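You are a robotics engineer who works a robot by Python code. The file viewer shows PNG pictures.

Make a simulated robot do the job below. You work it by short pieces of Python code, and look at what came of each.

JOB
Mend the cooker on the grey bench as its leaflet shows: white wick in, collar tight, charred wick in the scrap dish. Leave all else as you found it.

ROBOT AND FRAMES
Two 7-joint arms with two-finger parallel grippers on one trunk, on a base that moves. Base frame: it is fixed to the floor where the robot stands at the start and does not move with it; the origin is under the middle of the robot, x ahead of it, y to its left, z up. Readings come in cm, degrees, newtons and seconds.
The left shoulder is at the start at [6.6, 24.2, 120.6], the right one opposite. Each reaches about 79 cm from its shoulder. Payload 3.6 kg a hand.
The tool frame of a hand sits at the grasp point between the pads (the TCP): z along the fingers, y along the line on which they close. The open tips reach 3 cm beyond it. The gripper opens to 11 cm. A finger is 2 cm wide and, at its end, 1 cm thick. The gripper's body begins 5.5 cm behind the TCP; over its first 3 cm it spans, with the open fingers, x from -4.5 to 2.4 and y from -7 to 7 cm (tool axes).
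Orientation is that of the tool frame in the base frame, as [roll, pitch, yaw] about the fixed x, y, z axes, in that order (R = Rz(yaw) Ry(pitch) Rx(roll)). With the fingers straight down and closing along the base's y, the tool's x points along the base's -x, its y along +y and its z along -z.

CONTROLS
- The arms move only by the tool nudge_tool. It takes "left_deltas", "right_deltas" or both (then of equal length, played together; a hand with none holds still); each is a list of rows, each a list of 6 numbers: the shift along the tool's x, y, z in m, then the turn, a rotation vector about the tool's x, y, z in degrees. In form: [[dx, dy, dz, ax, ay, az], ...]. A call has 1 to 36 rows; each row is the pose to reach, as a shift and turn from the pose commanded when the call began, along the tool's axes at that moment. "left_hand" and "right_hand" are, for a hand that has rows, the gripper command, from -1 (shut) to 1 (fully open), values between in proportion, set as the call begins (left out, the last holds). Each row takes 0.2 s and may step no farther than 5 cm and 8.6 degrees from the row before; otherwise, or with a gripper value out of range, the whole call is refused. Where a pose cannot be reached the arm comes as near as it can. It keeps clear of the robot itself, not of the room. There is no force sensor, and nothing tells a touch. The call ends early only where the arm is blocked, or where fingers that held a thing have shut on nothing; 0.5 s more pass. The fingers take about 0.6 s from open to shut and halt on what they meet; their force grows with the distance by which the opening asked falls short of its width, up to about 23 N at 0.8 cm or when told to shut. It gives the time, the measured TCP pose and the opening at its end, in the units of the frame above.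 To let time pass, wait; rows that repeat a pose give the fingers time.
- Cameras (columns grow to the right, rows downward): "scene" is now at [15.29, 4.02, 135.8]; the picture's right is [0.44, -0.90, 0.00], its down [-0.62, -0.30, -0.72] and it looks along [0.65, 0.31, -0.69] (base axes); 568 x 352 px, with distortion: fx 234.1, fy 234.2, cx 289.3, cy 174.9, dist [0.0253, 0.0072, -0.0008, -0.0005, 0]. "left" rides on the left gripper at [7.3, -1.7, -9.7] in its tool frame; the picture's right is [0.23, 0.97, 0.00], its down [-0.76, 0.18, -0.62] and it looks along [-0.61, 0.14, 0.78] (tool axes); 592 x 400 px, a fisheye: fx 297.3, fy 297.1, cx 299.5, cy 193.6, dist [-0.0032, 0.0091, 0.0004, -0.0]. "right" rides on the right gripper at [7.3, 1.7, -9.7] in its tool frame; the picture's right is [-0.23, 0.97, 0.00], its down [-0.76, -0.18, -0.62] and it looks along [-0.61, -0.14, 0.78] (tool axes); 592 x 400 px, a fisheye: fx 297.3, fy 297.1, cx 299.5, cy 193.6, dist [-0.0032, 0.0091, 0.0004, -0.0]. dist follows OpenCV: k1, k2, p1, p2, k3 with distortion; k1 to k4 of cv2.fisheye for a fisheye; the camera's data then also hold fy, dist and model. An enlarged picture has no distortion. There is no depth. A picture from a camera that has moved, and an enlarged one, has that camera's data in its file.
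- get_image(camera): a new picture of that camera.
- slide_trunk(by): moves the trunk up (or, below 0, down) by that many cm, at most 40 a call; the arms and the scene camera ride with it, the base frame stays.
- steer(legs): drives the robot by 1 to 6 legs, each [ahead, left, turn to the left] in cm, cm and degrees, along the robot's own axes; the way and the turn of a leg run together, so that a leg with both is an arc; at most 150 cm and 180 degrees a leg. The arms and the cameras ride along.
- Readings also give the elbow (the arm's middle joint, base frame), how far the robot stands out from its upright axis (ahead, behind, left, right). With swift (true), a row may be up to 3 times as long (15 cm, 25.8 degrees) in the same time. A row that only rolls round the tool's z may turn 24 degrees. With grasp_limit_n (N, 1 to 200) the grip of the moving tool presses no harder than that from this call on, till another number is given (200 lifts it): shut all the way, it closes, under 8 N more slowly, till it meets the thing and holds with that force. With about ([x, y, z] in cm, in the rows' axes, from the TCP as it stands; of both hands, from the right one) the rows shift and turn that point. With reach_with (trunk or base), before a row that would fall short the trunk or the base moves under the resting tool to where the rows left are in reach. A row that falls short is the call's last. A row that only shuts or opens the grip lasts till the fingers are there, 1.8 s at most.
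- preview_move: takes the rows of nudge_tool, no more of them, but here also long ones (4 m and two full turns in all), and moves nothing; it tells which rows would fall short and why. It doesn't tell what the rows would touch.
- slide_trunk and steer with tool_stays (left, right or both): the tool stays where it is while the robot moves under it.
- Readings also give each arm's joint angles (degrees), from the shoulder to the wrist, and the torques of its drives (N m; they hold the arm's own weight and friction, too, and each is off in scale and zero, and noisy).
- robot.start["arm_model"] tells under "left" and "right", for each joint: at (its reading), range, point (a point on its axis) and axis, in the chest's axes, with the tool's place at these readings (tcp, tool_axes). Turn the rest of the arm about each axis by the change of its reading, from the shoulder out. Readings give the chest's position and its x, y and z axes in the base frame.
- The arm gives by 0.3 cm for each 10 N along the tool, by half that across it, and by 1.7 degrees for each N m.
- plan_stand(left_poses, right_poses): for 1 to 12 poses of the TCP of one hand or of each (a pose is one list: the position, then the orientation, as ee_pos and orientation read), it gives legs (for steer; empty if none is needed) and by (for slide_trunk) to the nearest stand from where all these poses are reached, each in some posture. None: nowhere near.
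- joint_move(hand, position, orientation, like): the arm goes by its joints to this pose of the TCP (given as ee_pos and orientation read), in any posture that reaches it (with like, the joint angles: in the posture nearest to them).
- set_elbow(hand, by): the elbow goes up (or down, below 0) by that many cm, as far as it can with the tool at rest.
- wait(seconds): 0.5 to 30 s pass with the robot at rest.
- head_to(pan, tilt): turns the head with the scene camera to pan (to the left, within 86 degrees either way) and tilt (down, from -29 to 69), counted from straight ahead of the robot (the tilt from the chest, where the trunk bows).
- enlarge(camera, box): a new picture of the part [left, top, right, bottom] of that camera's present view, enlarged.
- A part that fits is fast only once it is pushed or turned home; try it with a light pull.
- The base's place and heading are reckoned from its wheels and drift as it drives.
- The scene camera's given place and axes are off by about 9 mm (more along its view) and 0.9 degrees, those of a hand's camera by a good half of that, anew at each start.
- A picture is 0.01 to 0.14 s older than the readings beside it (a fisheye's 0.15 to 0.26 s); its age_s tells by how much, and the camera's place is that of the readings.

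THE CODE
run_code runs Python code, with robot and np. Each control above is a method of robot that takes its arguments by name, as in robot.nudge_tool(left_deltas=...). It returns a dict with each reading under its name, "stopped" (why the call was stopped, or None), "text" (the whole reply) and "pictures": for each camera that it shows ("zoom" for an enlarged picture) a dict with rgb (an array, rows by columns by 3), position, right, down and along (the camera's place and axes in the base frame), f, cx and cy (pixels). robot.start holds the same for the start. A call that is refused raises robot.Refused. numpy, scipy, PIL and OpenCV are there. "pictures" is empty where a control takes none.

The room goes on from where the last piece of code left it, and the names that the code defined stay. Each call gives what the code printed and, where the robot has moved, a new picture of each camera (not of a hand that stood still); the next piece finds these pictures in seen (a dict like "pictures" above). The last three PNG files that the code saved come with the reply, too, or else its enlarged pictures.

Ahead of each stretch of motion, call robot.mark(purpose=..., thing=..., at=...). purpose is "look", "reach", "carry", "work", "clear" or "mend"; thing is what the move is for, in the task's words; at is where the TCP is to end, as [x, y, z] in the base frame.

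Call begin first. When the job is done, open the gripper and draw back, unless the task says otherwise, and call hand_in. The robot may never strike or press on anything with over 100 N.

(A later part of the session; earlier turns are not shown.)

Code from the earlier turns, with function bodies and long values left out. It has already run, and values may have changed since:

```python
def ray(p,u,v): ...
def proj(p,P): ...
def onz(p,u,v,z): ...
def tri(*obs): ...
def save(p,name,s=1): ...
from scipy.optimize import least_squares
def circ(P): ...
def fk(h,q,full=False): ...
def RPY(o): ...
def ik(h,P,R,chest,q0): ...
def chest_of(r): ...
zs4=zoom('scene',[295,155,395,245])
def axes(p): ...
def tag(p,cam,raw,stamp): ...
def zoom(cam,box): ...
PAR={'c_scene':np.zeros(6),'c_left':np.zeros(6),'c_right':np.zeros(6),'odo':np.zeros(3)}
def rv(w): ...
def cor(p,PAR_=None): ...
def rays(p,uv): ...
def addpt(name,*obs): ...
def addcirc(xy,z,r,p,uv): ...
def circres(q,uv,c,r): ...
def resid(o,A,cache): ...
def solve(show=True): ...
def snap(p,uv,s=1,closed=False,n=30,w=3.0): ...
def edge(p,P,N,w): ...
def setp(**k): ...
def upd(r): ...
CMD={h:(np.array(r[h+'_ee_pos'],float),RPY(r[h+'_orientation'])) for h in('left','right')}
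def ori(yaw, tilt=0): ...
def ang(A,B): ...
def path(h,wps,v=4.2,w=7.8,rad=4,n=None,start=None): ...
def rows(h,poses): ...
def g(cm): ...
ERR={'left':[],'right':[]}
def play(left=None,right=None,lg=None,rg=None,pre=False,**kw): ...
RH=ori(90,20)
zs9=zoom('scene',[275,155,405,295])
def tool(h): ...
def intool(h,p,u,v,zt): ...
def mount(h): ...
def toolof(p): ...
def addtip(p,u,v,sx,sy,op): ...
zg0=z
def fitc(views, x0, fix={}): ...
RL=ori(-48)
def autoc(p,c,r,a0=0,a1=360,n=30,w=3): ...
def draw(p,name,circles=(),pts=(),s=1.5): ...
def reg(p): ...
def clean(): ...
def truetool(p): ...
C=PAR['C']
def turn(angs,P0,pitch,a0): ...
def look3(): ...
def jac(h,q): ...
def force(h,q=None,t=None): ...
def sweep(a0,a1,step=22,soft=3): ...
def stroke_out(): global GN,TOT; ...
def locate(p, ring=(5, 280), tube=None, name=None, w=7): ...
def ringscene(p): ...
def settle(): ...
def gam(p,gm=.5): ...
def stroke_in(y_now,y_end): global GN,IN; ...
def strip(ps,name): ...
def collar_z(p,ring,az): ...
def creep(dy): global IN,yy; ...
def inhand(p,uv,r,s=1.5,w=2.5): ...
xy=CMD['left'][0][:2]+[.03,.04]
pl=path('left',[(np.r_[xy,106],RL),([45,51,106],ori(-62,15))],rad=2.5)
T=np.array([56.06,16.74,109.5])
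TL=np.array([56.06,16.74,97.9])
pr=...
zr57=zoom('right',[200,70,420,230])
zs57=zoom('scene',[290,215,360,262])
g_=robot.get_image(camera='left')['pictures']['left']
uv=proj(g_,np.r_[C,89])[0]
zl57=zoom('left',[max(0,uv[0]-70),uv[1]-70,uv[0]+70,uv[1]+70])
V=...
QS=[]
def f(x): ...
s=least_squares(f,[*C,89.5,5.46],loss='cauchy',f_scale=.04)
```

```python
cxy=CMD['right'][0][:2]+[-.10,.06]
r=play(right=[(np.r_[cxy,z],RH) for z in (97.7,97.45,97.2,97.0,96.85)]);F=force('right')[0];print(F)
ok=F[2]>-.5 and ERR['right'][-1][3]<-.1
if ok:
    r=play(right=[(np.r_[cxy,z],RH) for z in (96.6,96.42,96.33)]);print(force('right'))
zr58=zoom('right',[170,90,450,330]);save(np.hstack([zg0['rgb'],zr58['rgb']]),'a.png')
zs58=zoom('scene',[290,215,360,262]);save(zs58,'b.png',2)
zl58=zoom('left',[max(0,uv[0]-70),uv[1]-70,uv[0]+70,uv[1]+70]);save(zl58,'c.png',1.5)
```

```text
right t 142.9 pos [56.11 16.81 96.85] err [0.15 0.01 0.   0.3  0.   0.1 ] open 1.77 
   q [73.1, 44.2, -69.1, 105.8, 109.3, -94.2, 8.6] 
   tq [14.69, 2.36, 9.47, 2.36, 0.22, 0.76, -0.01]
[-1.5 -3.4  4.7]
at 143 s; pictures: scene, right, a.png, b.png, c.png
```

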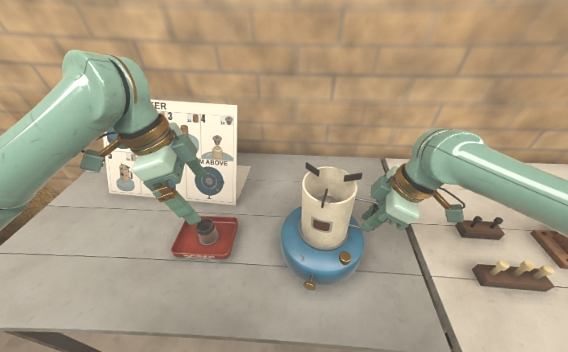

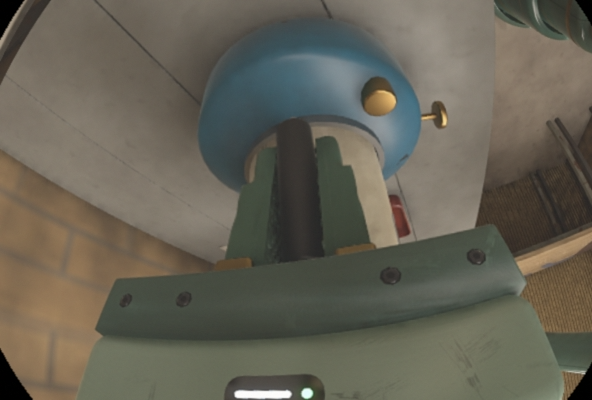

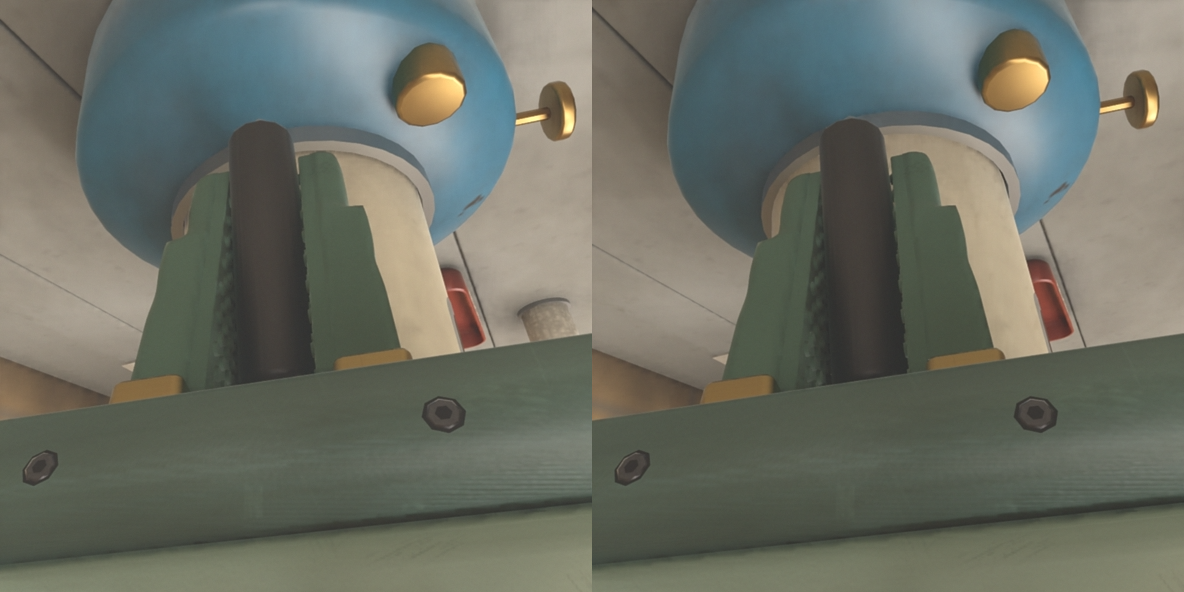

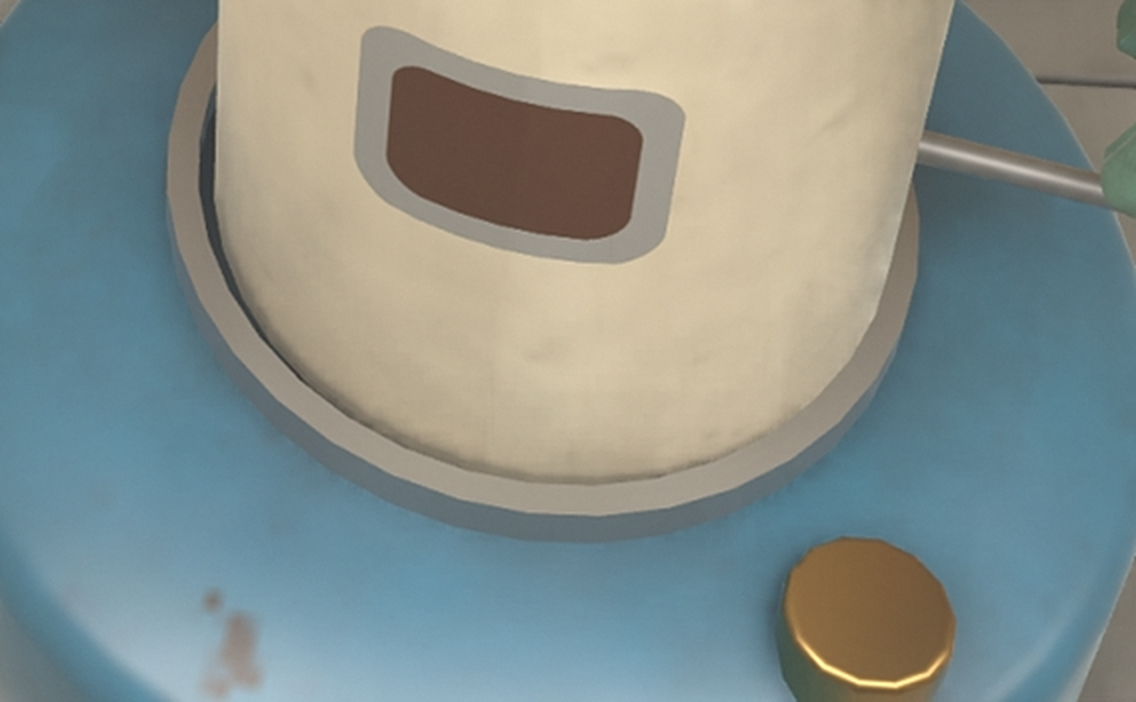

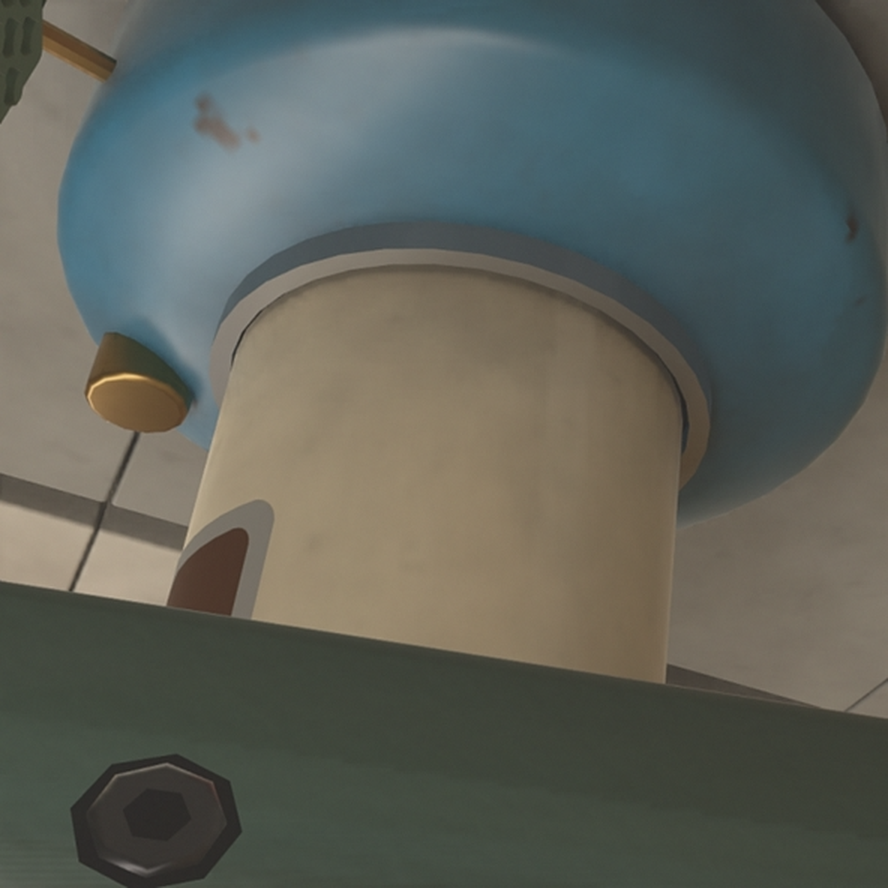

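```python
cxy=cxy+[0,.08]
r=play(right=[(np.r_[cxy,z],RH) for z in (96.7,96.45,96.25,96.12)]);print(force('right'))
zr58=zoom('right',[170,90,450,330]);save(np.hstack([zg0['rgb'],zr58['rgb']]),'a.png')
zs58=zoom('scene',[275,155,405,295]);save(np.vstack([zs9['rgb'],zs58['rgb']]),'b.png',1.6)
zl58=zoom('left',[max(0,uv[0]-70),uv[1]-70,uv[0]+70,uv[1]+70]);save(zl58,'c.png',1.5)
```

```text
right t 143.9 pos [55.94 16.73 96.17] err [-0.02 -0.15  0.05  1.1   0.    0.2 ] open 1.77 
   q [71.9, 44.4, -68.7, 105.8, 108.3, -92.8, 7.4] 
   tq [12.97, 1.55, 8.08, 1.88, 0.25, 0.46, 0.04]
(array([ 0.4, -0.1, -0.8]), array([-1.12,  0.24,  0.19, -0.23,  0.14,  0.18,  0.04]))
at 144 s; pictures: scene, right, a.png, b.png, c.png
```

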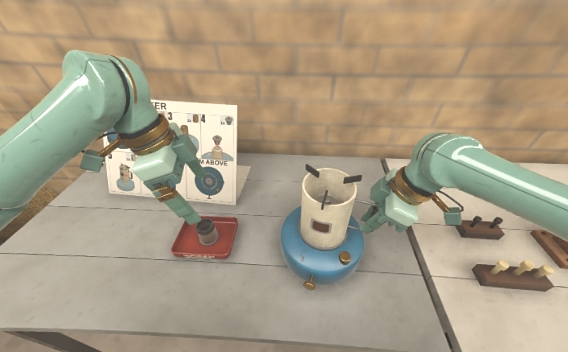

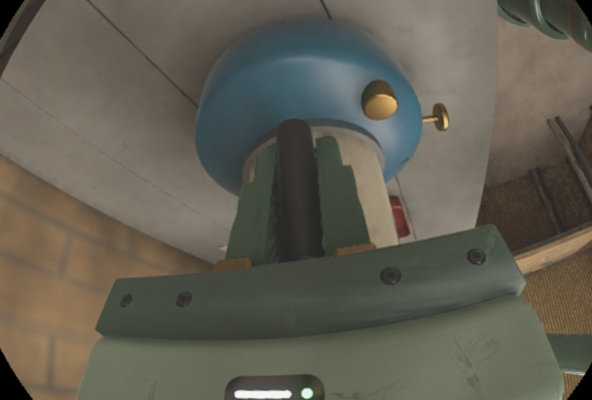

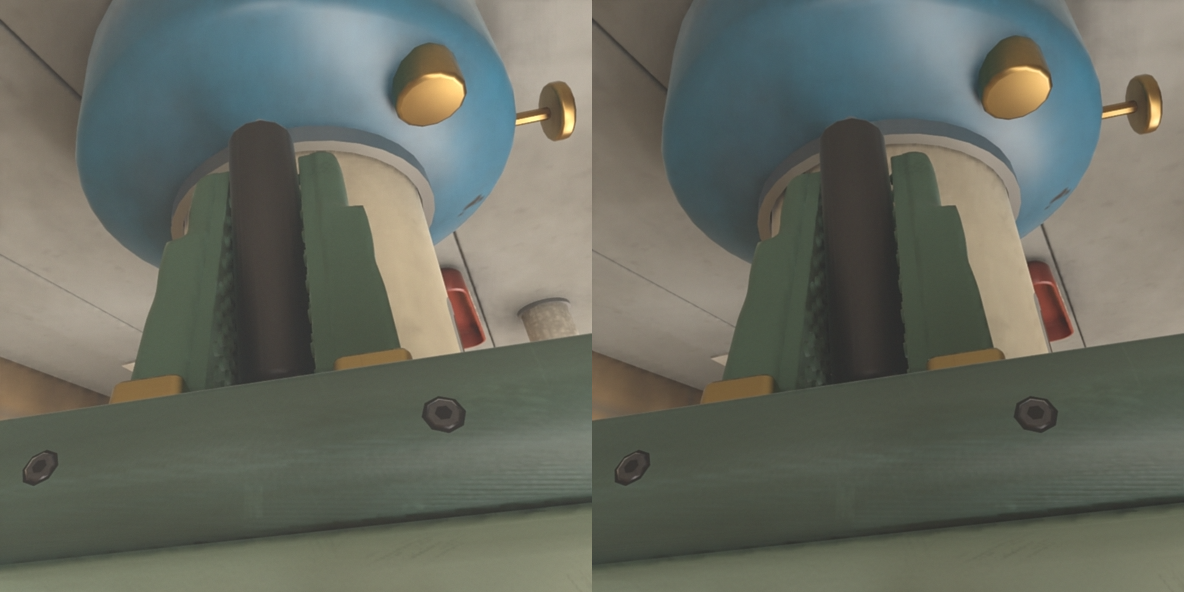

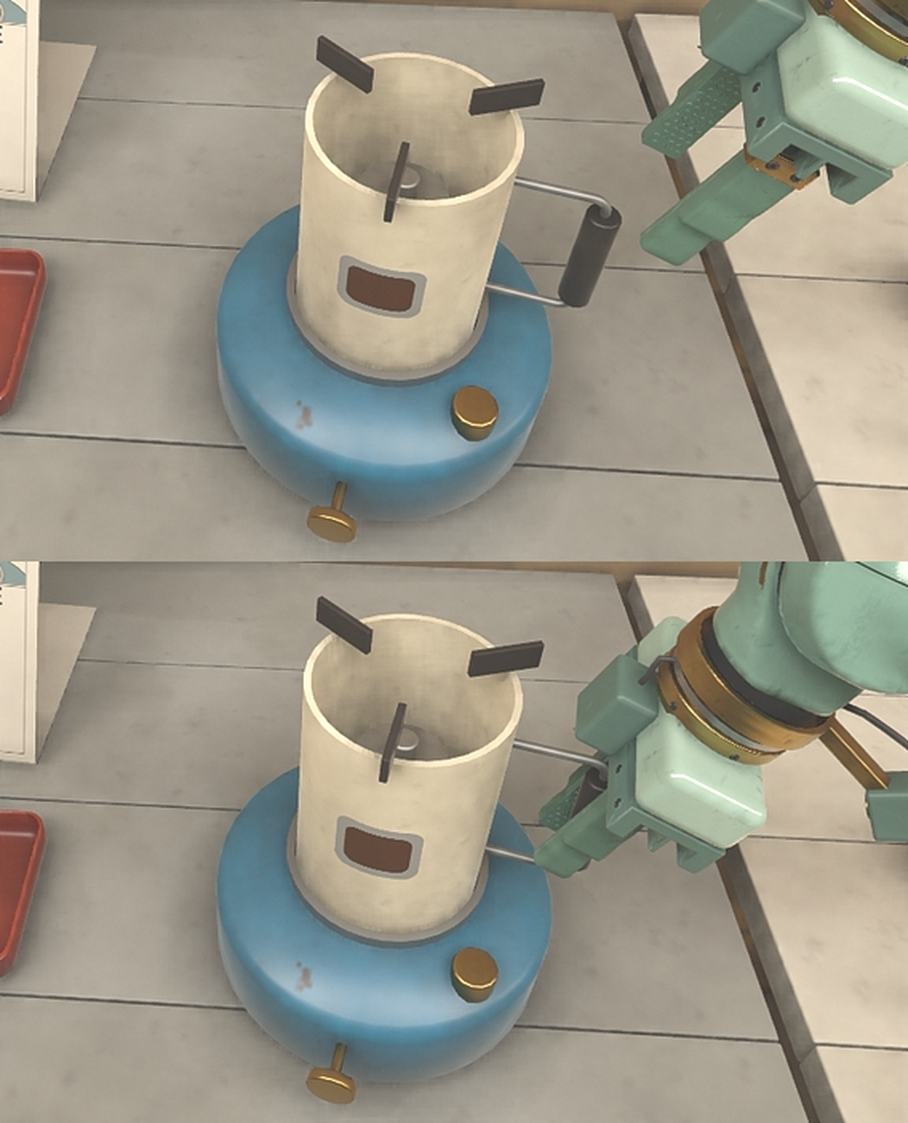

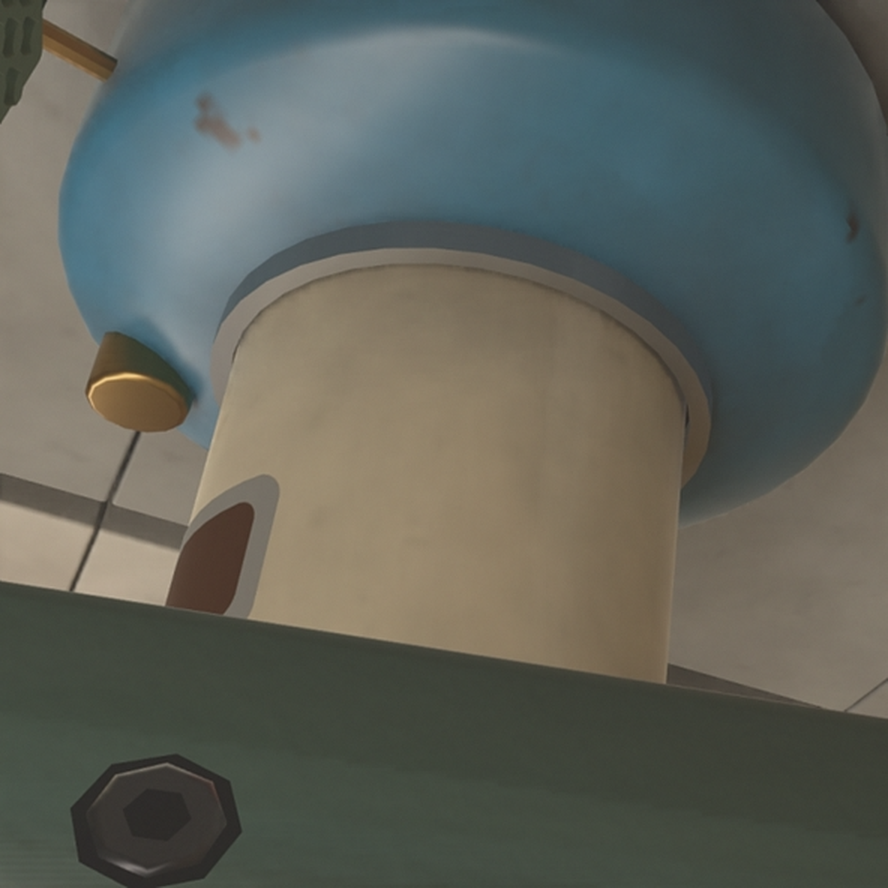

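```python
robot.mark(purpose='clear',thing='chimney',at=[52,3,110])
r=play(right=[CMD['right']],rg=5)
r=play(right=path('right',[(CMD['right'][0]-RH[:,2]*7+[0,-2,0],RH),([52,3,110],RH)]),rg=11)
zs59=zoom('scene',[295,155,395,245]);save(np.vstack([zs4['rgb'],zs59['rgb']]),'a.png',1.6)
e=snap(zs59,[(241,225),(275,155),(420,101),(560,130),(665,262),(620,350),(480,398),(340,365)],2,True)
print('rim',fitc([(zs59,e)],[*C,103,5.46],{2:PAR['CHz'][0]}),PAR['CH'],PAR['CHr'])
zs60=zoom('scene',[120,150,400,310]);save(zs60,'b.png',2)
zl60=zoom('left',[max(0,uv[0]-70),uv[1]-70,uv[0]+70,uv[1]+70]);save(zl60,'c.png',1.2)
```

```text
right t 144.4 pos [55.93 16.9  96.04] err [-0.03  0.02 -0.08  0.   -0.38  0.26] open 4.99 
   q [72.2, 44.0, -69.3, 105.9, 107.9, -93.4, 8.3] 
   tq [13.88, 1.89, 7.57, 1.86, 0.24, 0.2, -0.02]
right t 146.2 pos [ 52.05   2.81 109.95] err [ 0.05 -0.19 -0.05  0.1   0.   -0.  ] open 11.0 
   q [86.4, 70.4, -62.7, 119.2, 138.6, -107.5, 7.5] 
   tq [10.13, 1.36, 7.59, -1.02, 0.35, 0.19, 0.09]
rim (array([ 55.99,  26.68, 103.09,   5.5 ]), 0.032) [56.00922434 26.71842356] [5.49526938]
at 146 s; pictures: scene, right, a.png, b.png, c.png
```

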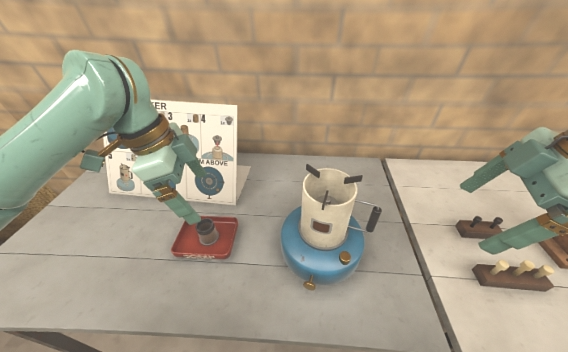

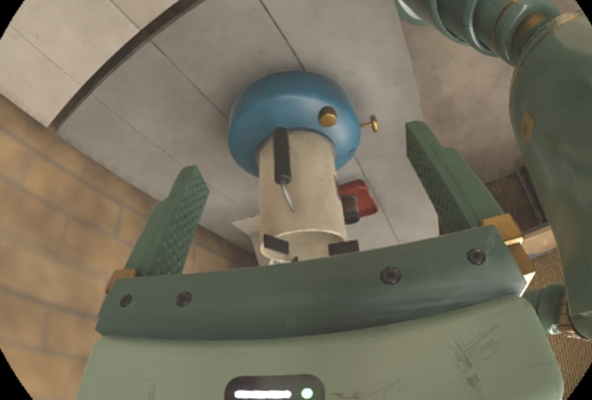

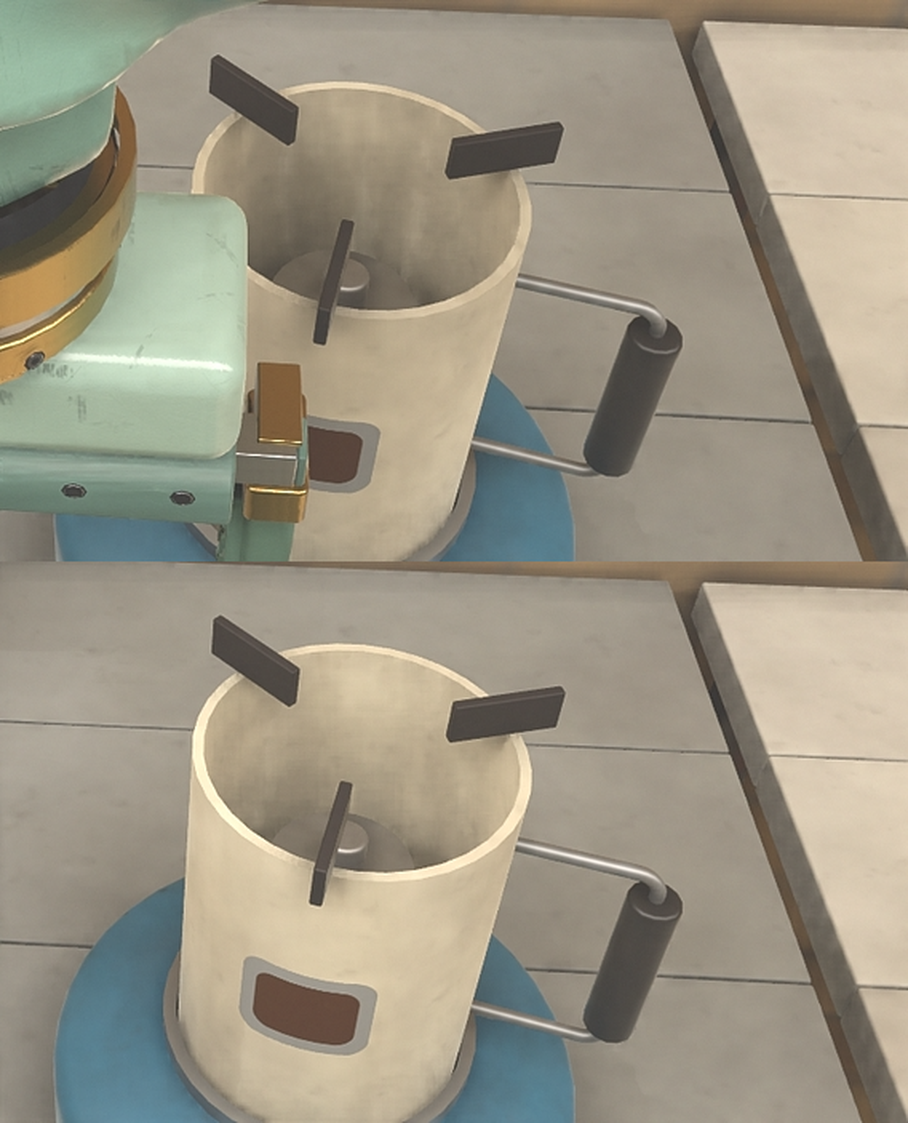

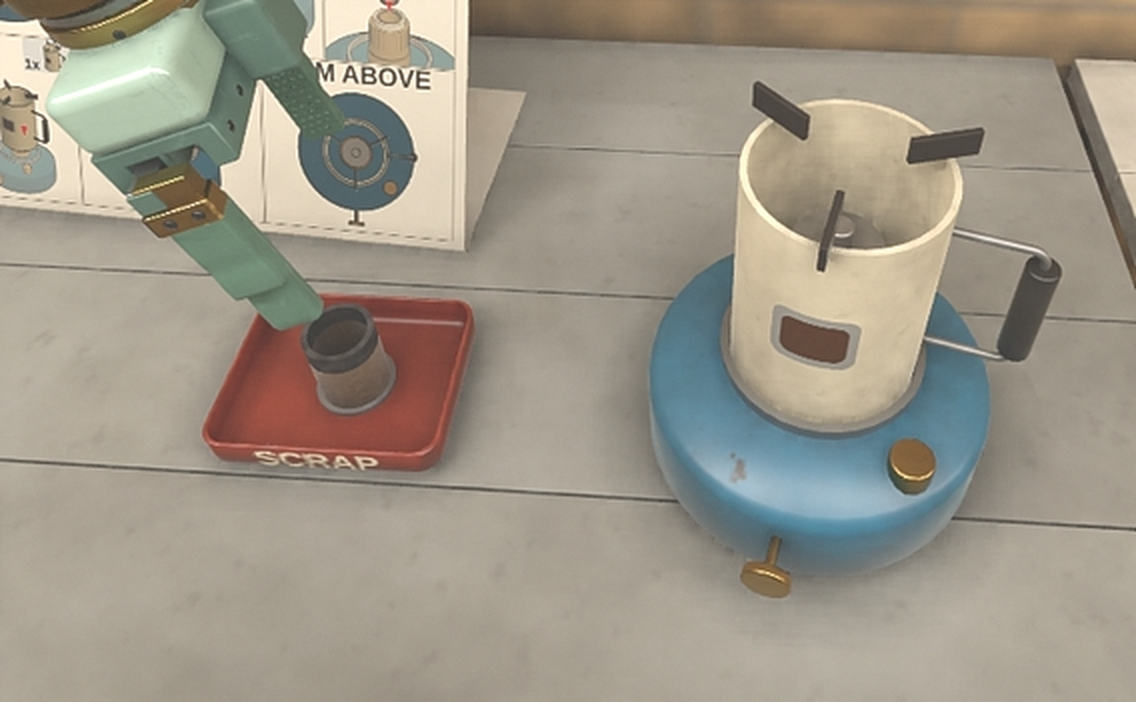

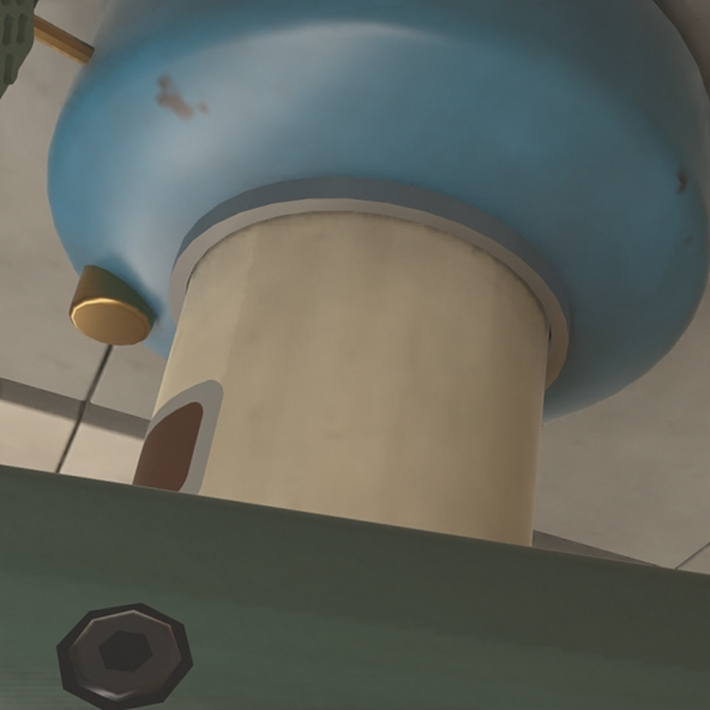

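Request:
hand_in()

```text
Handed in.
```

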